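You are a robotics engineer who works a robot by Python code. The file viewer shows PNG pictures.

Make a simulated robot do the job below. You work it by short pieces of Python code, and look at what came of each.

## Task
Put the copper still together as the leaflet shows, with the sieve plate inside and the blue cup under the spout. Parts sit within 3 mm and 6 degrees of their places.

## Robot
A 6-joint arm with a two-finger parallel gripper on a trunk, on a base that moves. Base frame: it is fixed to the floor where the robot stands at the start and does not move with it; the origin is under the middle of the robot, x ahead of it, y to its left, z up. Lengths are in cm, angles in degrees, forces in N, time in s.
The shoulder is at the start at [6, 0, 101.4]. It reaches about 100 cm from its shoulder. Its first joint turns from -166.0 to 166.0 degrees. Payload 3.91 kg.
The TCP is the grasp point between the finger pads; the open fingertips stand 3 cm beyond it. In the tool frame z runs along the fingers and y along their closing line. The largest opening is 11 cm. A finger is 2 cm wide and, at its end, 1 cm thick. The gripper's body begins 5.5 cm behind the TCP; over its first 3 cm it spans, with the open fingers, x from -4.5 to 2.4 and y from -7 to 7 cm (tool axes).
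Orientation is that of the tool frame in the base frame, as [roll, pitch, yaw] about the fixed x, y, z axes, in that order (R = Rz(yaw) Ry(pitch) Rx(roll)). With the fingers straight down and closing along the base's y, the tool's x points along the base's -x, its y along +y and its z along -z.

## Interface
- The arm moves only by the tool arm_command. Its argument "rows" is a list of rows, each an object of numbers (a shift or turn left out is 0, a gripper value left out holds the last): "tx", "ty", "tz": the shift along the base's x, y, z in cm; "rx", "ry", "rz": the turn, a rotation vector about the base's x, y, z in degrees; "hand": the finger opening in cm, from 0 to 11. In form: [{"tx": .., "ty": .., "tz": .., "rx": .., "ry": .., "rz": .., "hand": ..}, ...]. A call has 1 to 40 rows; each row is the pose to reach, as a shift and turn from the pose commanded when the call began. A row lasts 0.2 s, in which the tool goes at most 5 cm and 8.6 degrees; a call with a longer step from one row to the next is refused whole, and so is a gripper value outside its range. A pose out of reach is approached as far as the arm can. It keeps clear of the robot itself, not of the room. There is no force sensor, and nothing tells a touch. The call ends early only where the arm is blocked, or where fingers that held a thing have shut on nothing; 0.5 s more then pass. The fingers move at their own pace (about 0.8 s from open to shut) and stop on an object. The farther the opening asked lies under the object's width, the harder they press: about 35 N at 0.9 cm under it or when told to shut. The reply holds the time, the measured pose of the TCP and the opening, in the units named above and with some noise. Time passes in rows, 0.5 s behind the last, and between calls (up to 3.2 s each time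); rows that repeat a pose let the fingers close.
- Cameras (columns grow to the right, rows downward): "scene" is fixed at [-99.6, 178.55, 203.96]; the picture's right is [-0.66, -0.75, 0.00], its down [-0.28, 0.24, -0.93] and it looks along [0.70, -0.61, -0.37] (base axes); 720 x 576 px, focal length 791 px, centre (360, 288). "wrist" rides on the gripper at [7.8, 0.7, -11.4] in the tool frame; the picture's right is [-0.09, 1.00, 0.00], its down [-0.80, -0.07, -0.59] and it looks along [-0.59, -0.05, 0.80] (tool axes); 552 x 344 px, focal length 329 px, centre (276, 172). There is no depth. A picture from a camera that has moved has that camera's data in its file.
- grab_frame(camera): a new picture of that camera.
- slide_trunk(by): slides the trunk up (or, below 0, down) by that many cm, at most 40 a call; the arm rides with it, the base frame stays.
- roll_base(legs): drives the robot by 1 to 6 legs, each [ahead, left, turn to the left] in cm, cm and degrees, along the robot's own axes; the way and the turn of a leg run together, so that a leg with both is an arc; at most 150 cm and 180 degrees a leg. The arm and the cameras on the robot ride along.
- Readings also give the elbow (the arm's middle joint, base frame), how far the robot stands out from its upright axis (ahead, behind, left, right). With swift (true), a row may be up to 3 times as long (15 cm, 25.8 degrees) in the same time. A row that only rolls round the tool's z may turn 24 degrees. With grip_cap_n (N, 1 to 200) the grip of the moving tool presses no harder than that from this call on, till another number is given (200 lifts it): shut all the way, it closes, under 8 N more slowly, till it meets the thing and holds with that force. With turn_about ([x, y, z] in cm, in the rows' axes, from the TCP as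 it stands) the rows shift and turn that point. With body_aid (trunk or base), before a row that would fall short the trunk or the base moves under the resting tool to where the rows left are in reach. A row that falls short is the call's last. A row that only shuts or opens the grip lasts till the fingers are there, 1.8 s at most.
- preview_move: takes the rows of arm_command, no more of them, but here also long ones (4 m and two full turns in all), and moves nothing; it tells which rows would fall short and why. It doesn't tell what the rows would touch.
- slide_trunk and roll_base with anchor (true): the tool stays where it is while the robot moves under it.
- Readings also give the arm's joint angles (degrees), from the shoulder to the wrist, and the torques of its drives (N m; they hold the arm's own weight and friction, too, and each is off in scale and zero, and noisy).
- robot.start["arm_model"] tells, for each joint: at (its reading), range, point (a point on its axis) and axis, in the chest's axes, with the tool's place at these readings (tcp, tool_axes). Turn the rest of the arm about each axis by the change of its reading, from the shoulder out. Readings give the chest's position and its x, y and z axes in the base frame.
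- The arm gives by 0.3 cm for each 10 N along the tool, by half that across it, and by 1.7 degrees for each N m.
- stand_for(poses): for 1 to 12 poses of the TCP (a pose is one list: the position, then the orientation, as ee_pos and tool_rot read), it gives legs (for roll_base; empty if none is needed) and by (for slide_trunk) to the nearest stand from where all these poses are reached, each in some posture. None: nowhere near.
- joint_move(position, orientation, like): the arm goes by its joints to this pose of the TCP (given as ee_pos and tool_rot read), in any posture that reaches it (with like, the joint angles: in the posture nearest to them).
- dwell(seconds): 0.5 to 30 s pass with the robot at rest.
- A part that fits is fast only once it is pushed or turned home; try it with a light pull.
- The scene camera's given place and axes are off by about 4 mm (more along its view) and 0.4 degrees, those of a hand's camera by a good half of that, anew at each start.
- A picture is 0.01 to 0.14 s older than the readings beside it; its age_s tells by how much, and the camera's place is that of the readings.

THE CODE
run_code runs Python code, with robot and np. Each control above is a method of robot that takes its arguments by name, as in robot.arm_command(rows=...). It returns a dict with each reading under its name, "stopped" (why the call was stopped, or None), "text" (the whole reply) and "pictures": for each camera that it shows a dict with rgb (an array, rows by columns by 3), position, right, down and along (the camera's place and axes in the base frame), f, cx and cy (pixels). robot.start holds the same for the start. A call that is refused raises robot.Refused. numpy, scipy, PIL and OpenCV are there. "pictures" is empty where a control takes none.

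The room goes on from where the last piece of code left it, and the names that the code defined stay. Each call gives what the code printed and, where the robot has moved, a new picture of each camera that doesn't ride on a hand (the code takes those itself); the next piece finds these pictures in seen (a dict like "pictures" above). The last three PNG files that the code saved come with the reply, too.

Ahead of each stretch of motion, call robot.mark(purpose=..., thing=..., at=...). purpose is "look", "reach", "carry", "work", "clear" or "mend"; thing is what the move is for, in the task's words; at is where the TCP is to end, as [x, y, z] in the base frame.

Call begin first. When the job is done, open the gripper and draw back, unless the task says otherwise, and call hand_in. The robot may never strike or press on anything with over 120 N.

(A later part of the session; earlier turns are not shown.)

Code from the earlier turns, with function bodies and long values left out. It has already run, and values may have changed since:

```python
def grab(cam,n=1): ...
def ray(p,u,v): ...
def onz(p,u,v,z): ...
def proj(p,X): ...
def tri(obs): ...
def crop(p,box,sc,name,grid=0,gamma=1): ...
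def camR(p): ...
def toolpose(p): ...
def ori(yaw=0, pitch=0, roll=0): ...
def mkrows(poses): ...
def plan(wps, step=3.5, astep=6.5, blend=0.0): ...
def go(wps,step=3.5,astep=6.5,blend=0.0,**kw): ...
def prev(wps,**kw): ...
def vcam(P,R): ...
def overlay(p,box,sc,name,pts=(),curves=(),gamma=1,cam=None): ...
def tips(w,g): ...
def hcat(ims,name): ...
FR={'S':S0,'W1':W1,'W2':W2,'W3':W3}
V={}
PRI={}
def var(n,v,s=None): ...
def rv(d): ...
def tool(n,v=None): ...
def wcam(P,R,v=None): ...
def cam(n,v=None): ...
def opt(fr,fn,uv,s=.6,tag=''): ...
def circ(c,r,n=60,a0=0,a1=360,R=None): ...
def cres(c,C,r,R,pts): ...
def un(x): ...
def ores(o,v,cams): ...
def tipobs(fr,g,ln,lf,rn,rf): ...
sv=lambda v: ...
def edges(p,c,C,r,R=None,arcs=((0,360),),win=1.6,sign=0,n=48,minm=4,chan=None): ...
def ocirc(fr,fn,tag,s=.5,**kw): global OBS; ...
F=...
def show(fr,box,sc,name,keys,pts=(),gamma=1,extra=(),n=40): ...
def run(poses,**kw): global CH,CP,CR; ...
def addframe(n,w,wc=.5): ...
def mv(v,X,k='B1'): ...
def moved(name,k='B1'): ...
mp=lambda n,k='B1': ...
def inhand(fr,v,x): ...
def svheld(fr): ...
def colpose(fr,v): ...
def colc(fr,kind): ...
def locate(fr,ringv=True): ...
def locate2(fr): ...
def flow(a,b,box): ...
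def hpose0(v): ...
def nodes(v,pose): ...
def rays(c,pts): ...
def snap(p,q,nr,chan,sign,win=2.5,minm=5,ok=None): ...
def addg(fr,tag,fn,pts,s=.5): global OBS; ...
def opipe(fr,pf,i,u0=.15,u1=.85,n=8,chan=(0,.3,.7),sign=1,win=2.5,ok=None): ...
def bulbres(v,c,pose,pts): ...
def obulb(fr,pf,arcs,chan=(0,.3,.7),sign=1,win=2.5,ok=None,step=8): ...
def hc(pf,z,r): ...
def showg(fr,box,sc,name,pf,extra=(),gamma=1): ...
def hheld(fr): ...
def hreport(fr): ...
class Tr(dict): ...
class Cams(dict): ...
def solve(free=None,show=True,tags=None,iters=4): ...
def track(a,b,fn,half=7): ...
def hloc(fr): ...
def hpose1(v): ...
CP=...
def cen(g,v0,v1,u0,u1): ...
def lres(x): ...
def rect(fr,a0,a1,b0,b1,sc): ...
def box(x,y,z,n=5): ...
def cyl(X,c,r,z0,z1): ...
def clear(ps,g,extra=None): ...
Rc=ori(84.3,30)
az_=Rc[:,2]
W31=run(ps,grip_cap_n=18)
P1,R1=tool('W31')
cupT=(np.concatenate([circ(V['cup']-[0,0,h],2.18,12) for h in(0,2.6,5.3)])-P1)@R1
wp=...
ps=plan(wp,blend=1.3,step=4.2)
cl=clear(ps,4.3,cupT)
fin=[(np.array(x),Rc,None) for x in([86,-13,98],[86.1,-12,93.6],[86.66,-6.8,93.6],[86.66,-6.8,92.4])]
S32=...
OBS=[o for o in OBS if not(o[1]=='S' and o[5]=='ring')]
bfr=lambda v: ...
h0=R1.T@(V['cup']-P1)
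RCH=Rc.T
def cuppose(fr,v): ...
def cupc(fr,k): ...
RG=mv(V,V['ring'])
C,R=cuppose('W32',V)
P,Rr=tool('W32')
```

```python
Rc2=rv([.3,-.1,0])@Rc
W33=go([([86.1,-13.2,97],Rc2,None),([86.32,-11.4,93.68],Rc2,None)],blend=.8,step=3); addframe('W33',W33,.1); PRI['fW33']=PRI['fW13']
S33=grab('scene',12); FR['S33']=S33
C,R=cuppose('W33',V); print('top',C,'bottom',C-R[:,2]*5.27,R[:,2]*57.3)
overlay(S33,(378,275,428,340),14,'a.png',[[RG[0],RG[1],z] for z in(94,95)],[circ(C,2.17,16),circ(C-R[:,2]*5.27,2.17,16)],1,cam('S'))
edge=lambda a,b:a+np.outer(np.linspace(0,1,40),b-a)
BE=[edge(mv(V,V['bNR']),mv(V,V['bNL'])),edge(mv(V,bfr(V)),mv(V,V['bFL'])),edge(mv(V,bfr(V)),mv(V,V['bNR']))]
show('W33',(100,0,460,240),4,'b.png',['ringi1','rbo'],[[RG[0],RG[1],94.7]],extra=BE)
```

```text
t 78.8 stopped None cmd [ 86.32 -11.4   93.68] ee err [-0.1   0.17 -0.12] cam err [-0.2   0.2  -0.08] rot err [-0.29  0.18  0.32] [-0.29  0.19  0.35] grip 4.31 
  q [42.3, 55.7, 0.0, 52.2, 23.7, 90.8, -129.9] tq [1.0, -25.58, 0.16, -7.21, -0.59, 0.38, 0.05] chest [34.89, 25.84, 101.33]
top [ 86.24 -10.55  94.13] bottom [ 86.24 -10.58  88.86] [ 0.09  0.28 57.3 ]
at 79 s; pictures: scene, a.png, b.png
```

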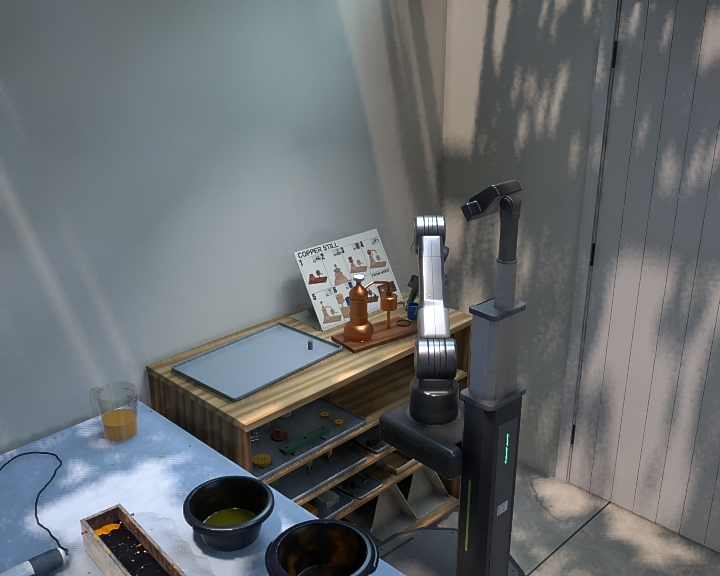

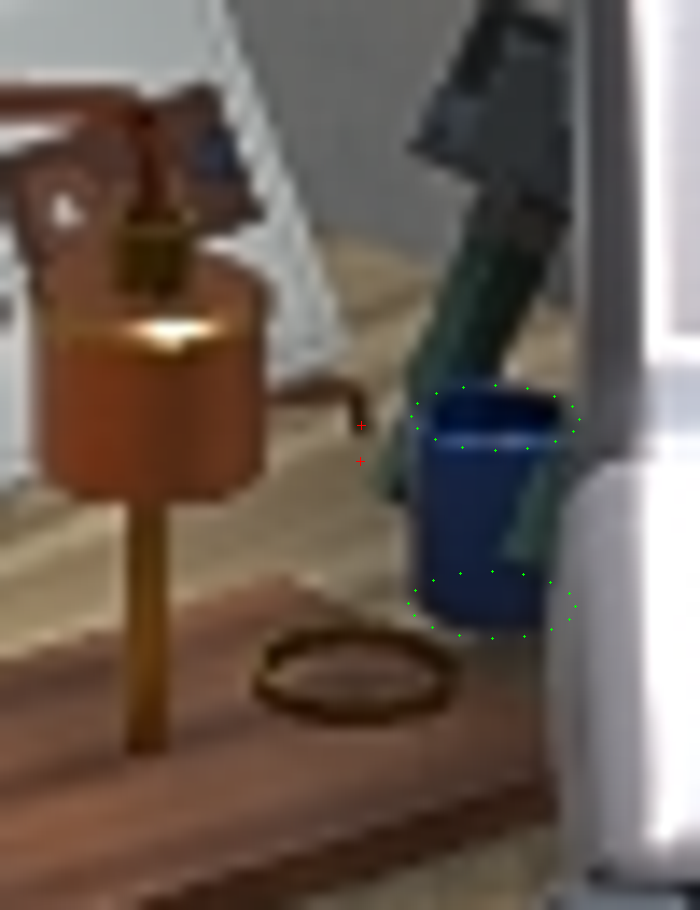

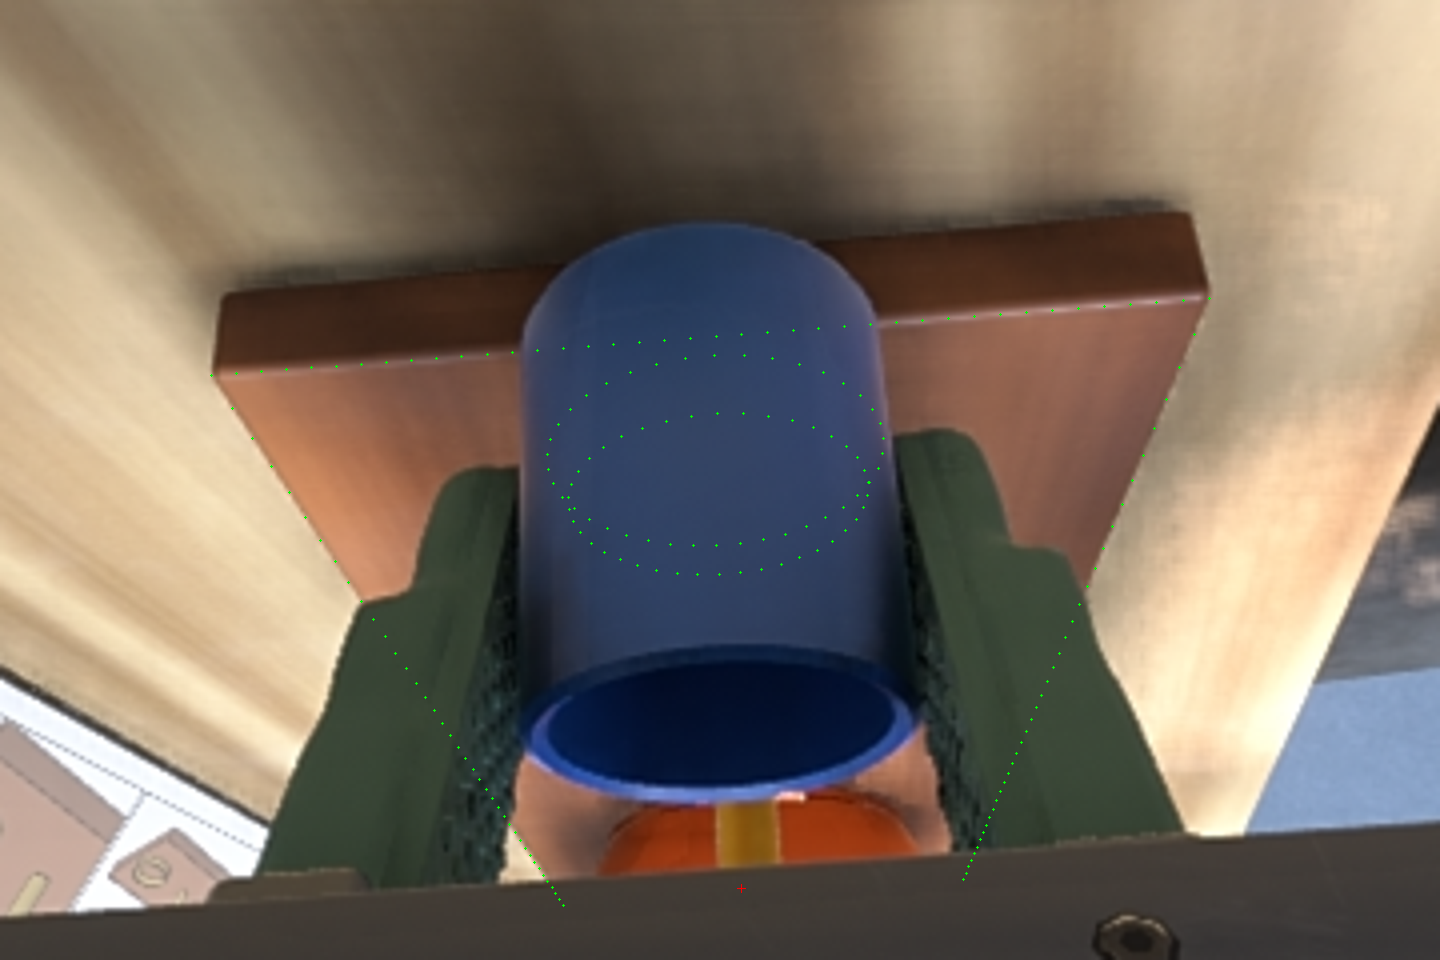

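```python
W34=go([([86.79,-6.96,93.68],Rc2,None)],step=1.2); addframe('W34',W34,.1); PRI['fW34']=PRI['fW13']
S34=grab('scene',12); FR['S34']=S34
bR=lambda v:mv(v,bfr(v))
opt('W33',bR,(100+213/4,376/4),.7,'bFR'); opt('W33',mp('bNR'),(100+1210/4,295/4),.7,'bNR')
solve(free=['fW33','bNR','bFR'],tags=['W33'])
for n,fn in(('bFR',bR),('bNR',mp('bNR'))): opt('W34',fn,track('W33','W34',fn,6),.6,n)
solve(free=['fW33','fW34','bNR','bFR'],tags=['W33','W34'])
C,R=cuppose('W34',V); print('top',C,'bottom off',C-R[:,2]*5.27-RG,R[:,2]*57.3,'tool-cmd',tool('W34')[0]-CP)
overlay(S34,(378,275,428,340),14,'a.png',[],[circ(C,2.17,16),circ(C-R[:,2]*5.27,2.17,16)],1,cam('S'))
show('W34',(100,0,460,240),4,'b.png',['ringi1','ringo1','rbo'],[[RG[0],RG[1],94.7]],extra=BE)
```

```text
t 80.2 stopped None cmd [86.79 -6.96 93.68] ee err [-0.23  0.04 -0.17] cam err [-0.12  0.14 -0.1 ] rot err [ 0.02 -0.13  0.31] [ 0.08 -0.11  0.3 ] grip 4.31 
  q [39.3, 52.5, 0.0, 58.8, 25.1, 86.7, -128.7] tq [0.87, -24.86, -0.35, -6.8, -0.31, 0.32, 0.03] chest [34.9, 25.85, 101.33]
bNR [ 87.91 -10.79  87.71] +- [0.05 0.06 0.02]
bFR [101.7  -9.9] +- [0.04 0.05]
fW33 [ 0.01  0.    0.01  0.    0.   -0.01] +- [0.04 0.04 0.04 0.07 0.07 0.07]
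rms [('W33', 'bFR', 0.11), ('W33', 'bNR', 0.14)]
track 0.986 [111.43  34.21] [-0.7   1.97]
track 0.982 [431.58   6.41] [-1.29  1.49]
bNR [ 87.92 -10.77  87.71] +- [0.04 0.04 0.02]
bFR [101.72  -9.87] +- [0.03 0.04]
fW33 [ 0.02  0.01  0.01  0.   -0.   -0.01] +- [0.03 0.04 0.04 0.07 0.07 0.07]
fW34 [-0.03 -0.03 -0.03 -0.    0.01 -0.01] +- [0.03 0.03 0.04 0.07 0.07 0.07]
rms [('W33', 'bFR', 0.09), ('W33', 'bNR', 0.14), ('W34', 'bFR', 0.22), ('W34', 'bNR', 0.05)]
top [86.66 -6.23 94.08] bottom off [-0.03 -0.08  0.33] [-0.17 -0.03 57.3 ] tool-cmd [-0.19  0.05 -0.15]
at 80 s; pictures: scene, a.png, b.png
```

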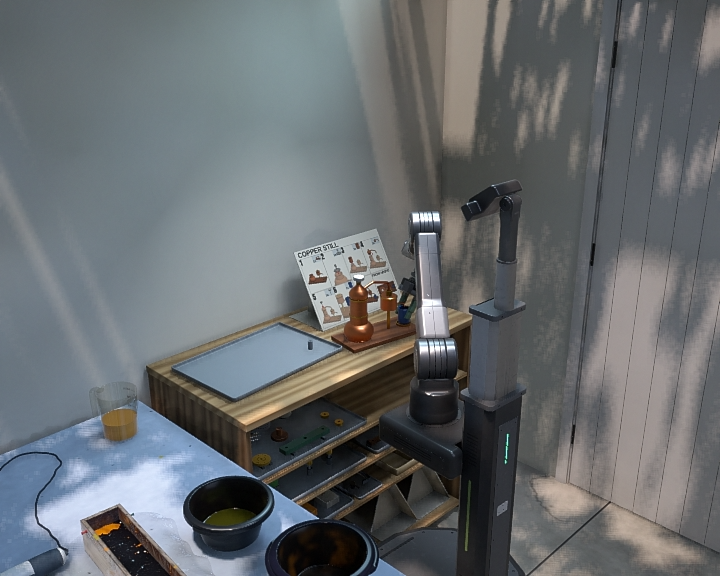

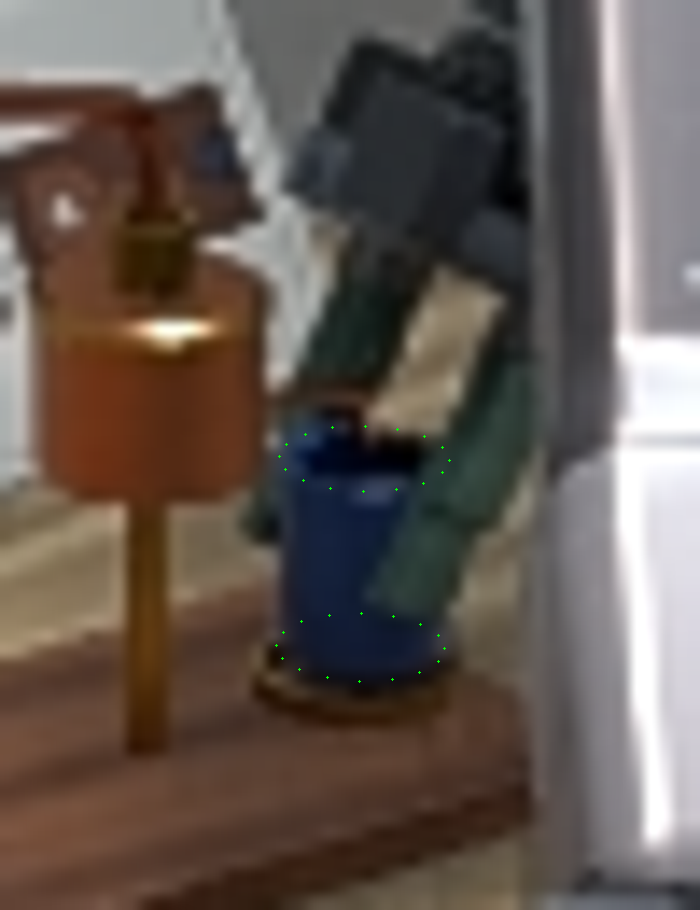

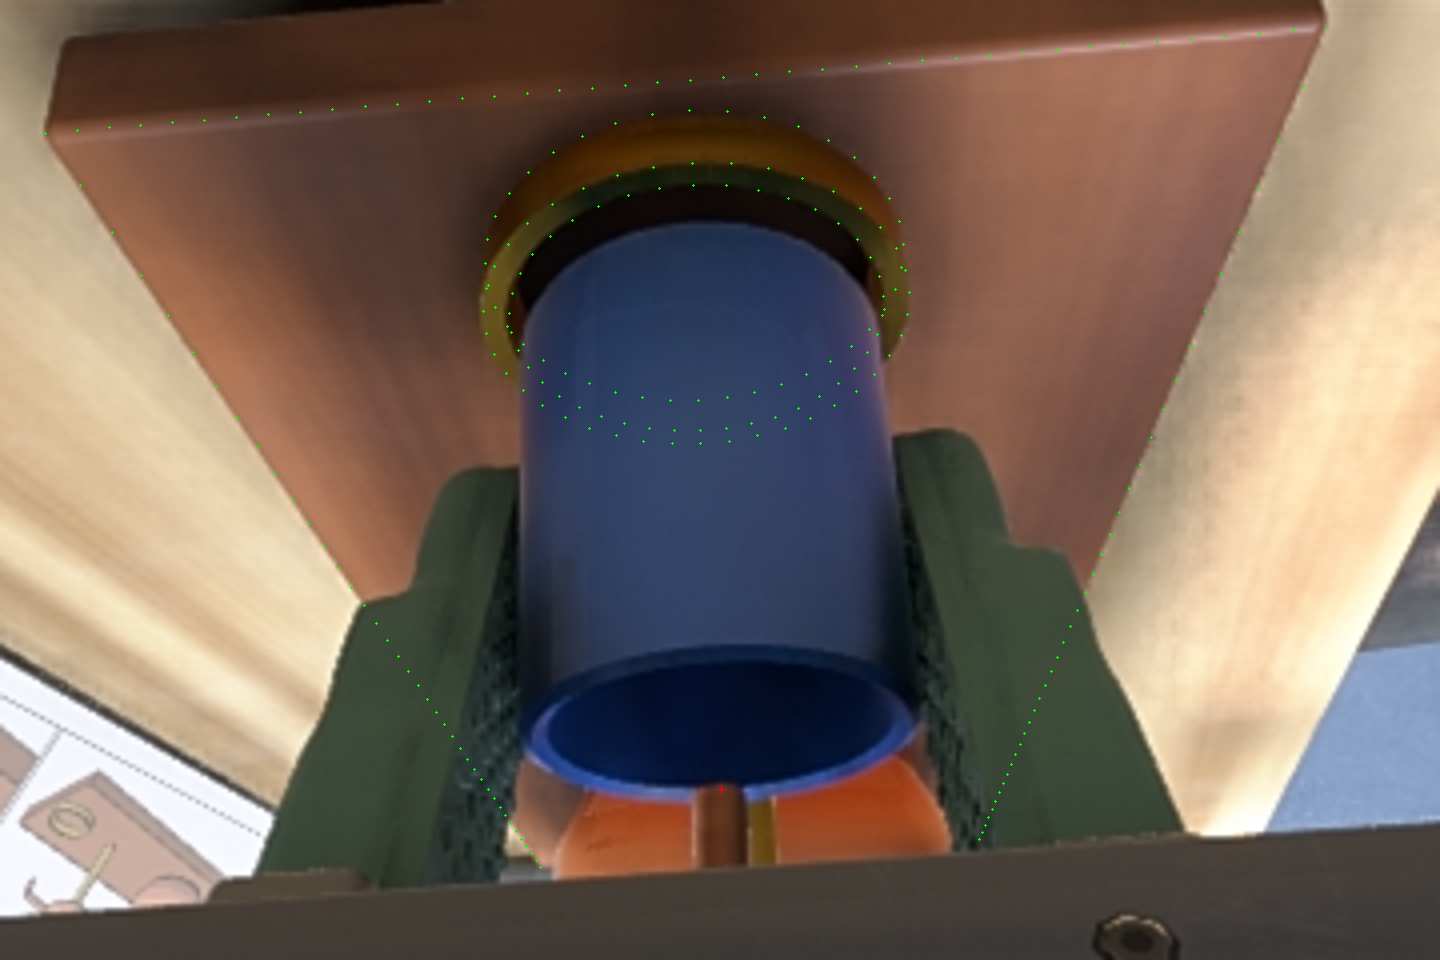

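```python
W35=run([(np.array([86.82,-6.89,z]),Rc2,None) for z in(93.5,93.05,92.65,92.38)]); addframe('W35',W35,0); PRI['fW35']=PRI['fW13']
for n,fn in(('bFR',bR),('bNR',mp('bNR'))): opt('W35',fn,track('W33','W35',fn,6),.6,n)
solve(free=['fW35'],tags=['W35'])
C,R=cuppose('W35',V); print('top',C,'bottom',C-R[:,2]*5.27,'ring',RG,'board',V['bFL'][2],R[:,2]*57.3,'tool-cmd',tool('W35')[0]-CP,'inhand',flow(W34,W35,(240,155,320,185)))
show('W35',(100,0,460,240),3.5,'b.png',['ringi1','ringo1','rbo'],[[RG[0],RG[1],94.7]],extra=BE)
```

```text
t 81.3 stopped None cmd [86.82 -6.89 92.38] ee err [-0.07  0.16  0.1 ] cam err [-0.15  0.17  0.1 ] rot err [ 0.05 -0.05  0.21] [-0.02 -0.1   0.3 ] grip 4.31 
  q [39.1, 53.4, 0.0, 59.1, 25.2, 85.5, -129.1] tq [1.0, -23.68, -0.12, -5.9, -0.52, 0.1, 0.03] chest [34.88, 25.85, 101.33]
track 0.991 [108.15  50.4 ] [0.81 1.45]
track 0.977 [442.29  22.06] [0.72 1.35]
fW35 [ 0.02 -0.03 -0.04 -0.   -0.   -0.  ] +- [0.02 0.02 0.03 0.07 0.07 0.07]
rms [('W35', 'bFR', 0.16), ('W35', 'bNR', 0.11)]
top [86.79 -6.08 92.99] bottom [86.8  -6.08 87.72] ring [86.7  -6.14 88.47] board 87.71395611252622 [-0.15  0.   57.3 ] tool-cmd [-0.09  0.13  0.06] inhand [-0.07  0.03]
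at 81 s; pictures: scene, b.png
```

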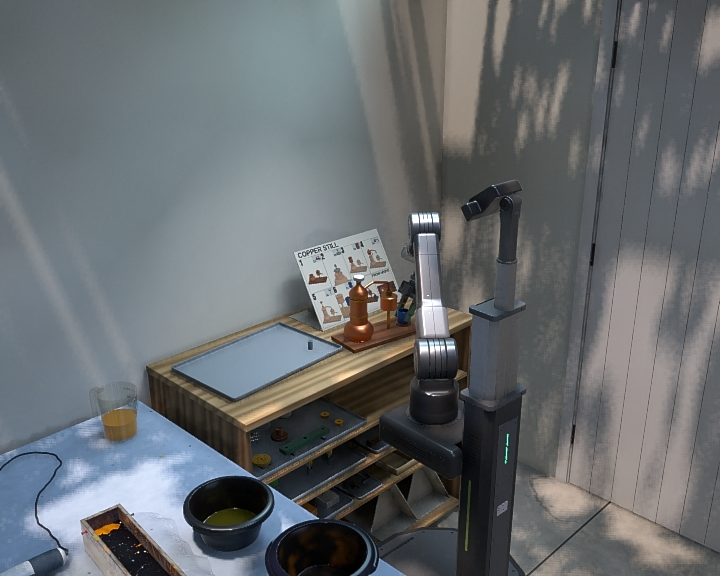

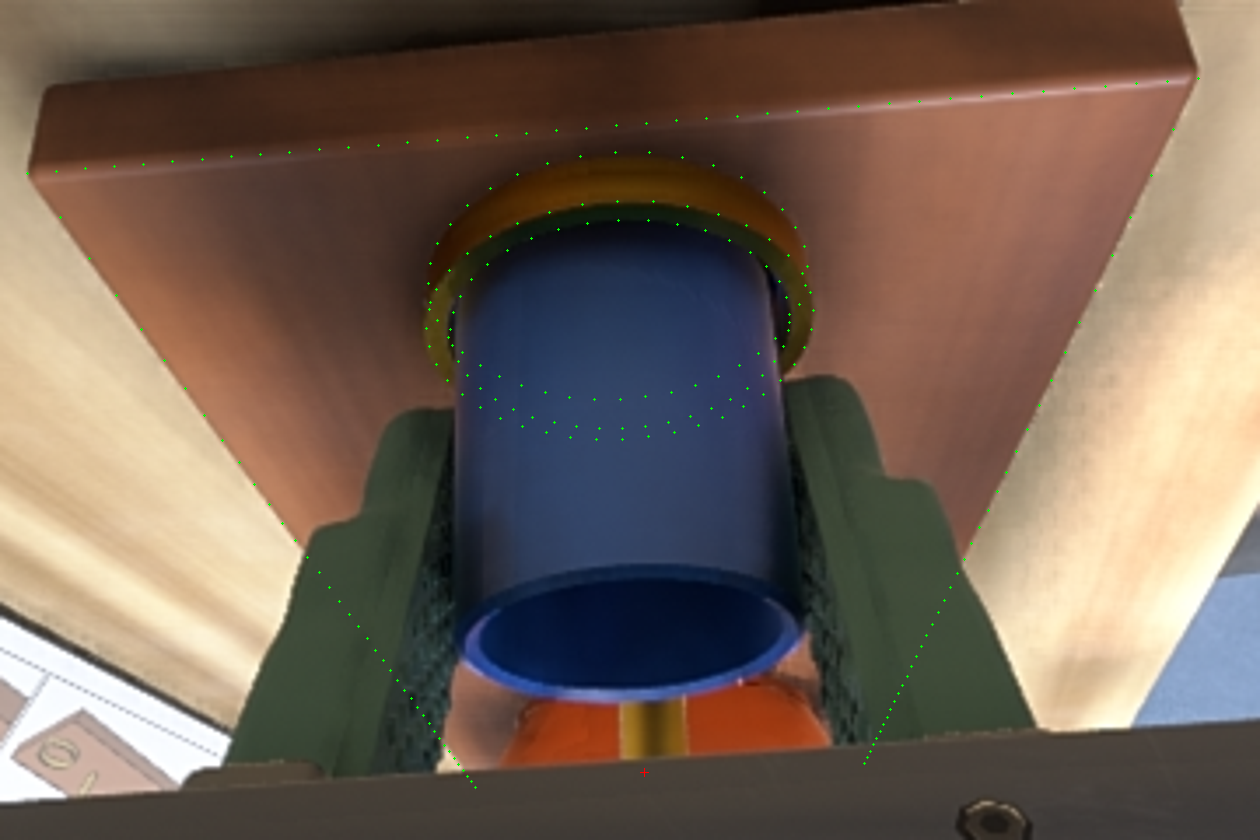

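```python
robot.mark(purpose='clear',thing='blue cup',at=[85.6,-19,104])
ps=[(CP.copy(),Rc2,7.0)]+plan([(CP-az_*4+[-.1,-1,0],Rc2,7.0),([85.6,-19,104],Rc2,11)],step=3.2,blend=.6)
W36=run(ps); addframe('W36',W36,.1); PRI['fW36']=PRI['fW13']
S36=grab('scene',12); FR['S36']=S36
var('cupf',[86.78,-6.08,92.99]); F['cfi']=lambda v:(v['cupf'],v['cupr'][0])
for n,fn in(('bFR',bR),('bNR',mp('bNR'))):
    try: opt('W36',fn,track('W33','W36',fn,5),.7,n)
    except Exception as e: print(n,'lost')
for it in range(2):
    ocirc('W36',F['cfi'],'cupi',sign=1,win=2.5,chan=[0,.6,.4],arcs=[(120,420)])
    ocirc('W36',F['rbo'],'rbo',sign=1,arcs=[(195,345)],chan=[.3,0,.7],win=2.5)
    solve(free=['fW36','cupf'],show=it==1,tags=['W36'])
print('cup off',V['cupf']-RG)
show('W36',(140,0,420,230),4.5,'a.png',['cfi','socki1'])
overlay(S36,(325,265,430,358),11,'b.png',[[88.85,13.47,110.12]],(),1,cam('S'));
```

```text
t 83.7 stopped None cmd [ 85.6 -19.  104. ] ee err [-0.09  0.23 -0.14] cam err [0.15 0.27 0.02] rot err [ 0.11 -0.02  0.13] [-0.01 -0.02  0.35] grip 10.98 
  q [47.4, 58.0, 0.0, 30.5, 24.0, 110.7, -126.5] tq [0.85, -26.9, 0.16, -7.85, -0.46, 0.29, 0.07] chest [34.89, 25.8, 101.33]
track 0.945 [201.34  50.74] [-0.91  0.57]
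track 0.974 [357.75  37.45] [0.15 0.42]
fW36 [-0.02 -0.02 -0.04 -0.03  0.01  0.01] +- [0.03 0.04 0.04 0.06 0.07 0.07]
cupf [86.81 -5.92 92.79] +- [0.05 0.29 0.2 ]
rms [('W36', 'bFR', 0.52), ('W36', 'bNR', 0.34), ('W36', 'cupi', 0.13), ('W36', 'rbo', 0.15)]
cup off [0.11 0.22 4.32]
at 84 s; pictures: scene, a.png, b.png
```

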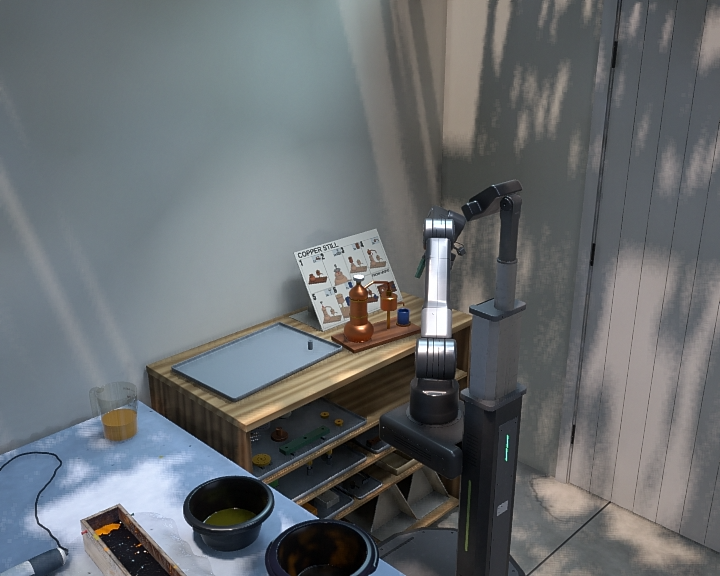

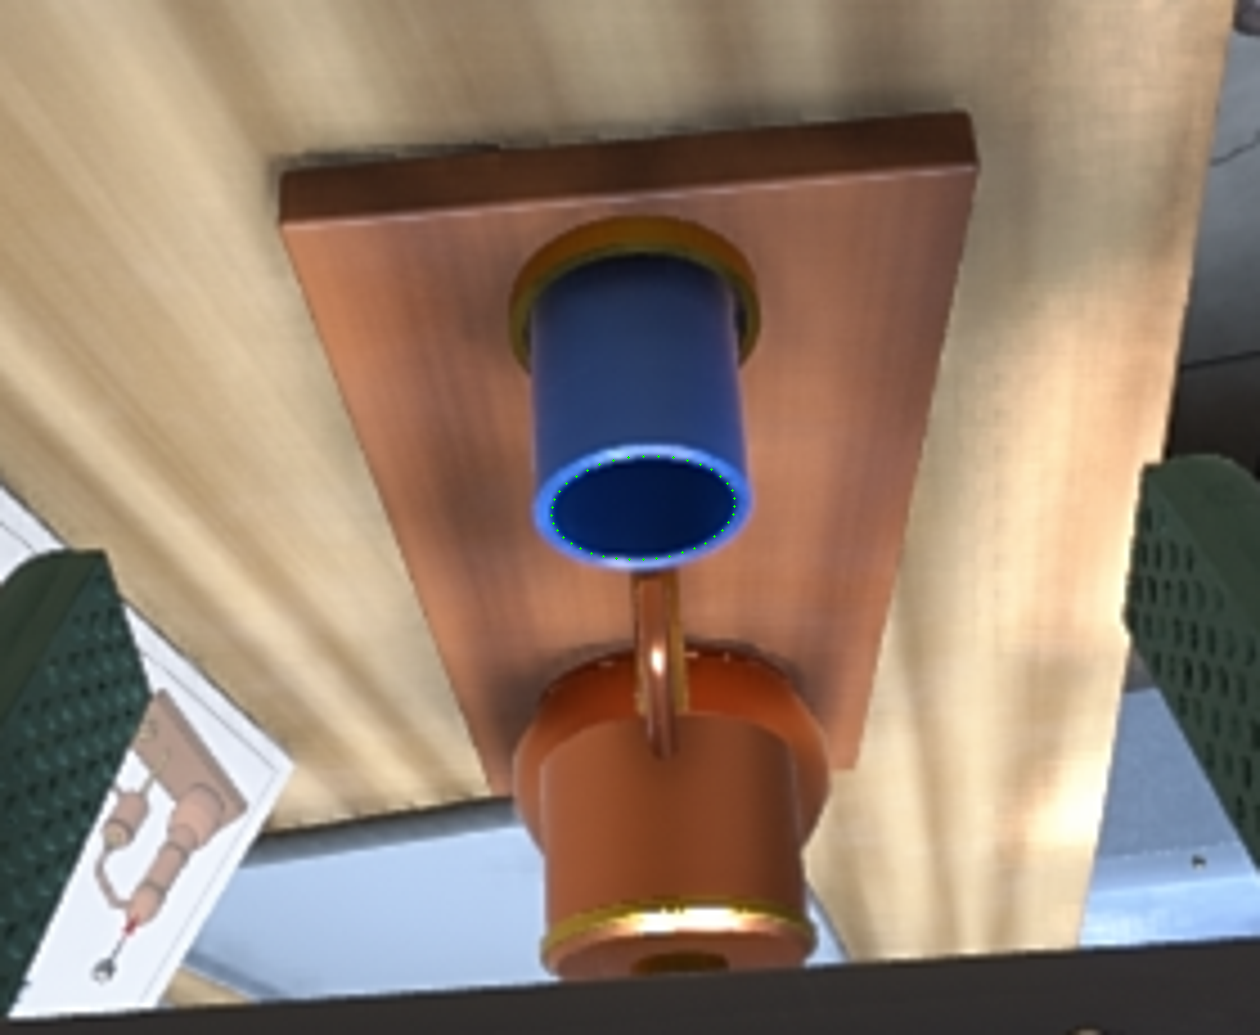

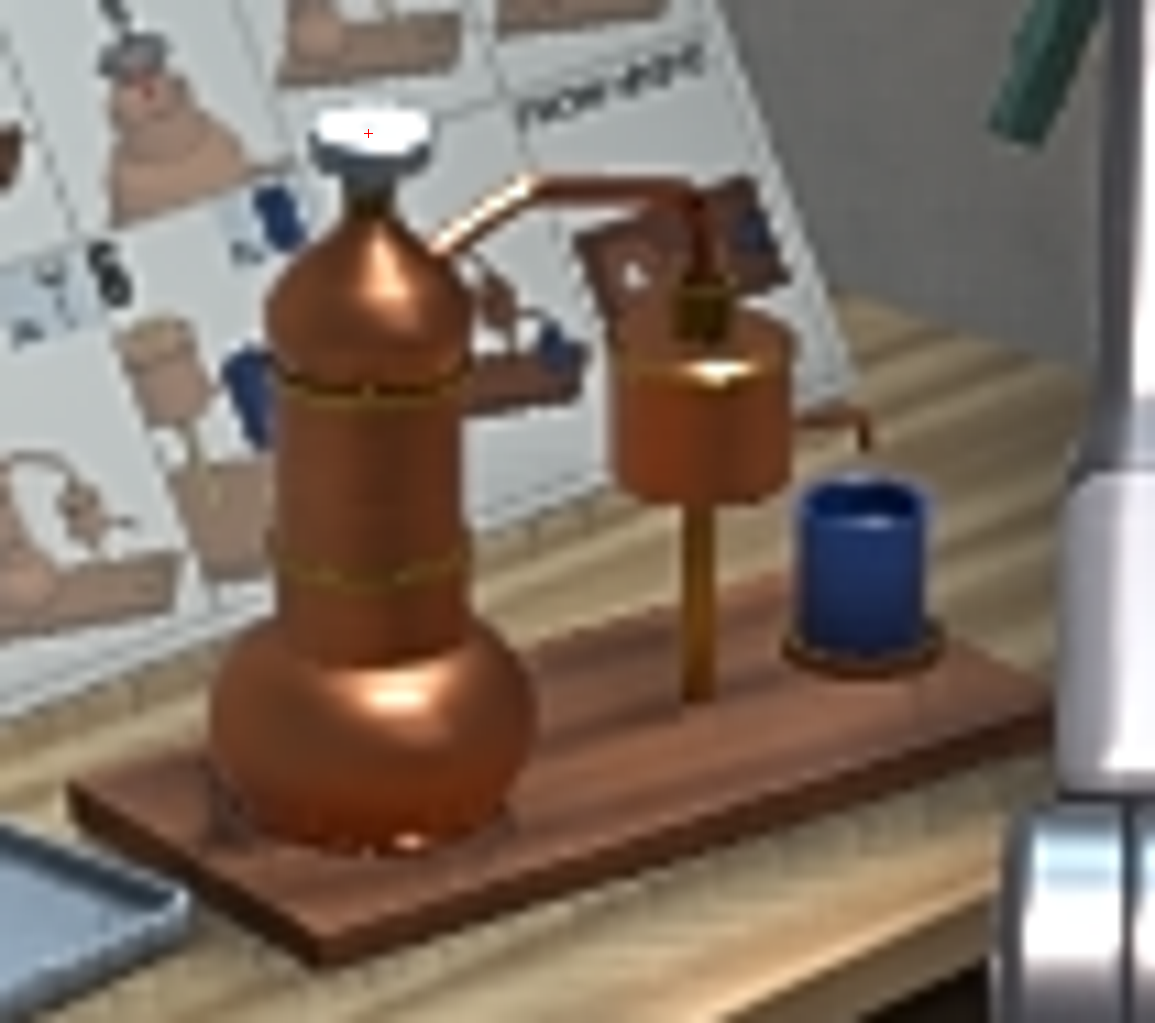

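Request:
hand_in()

```text
Handed in.
```

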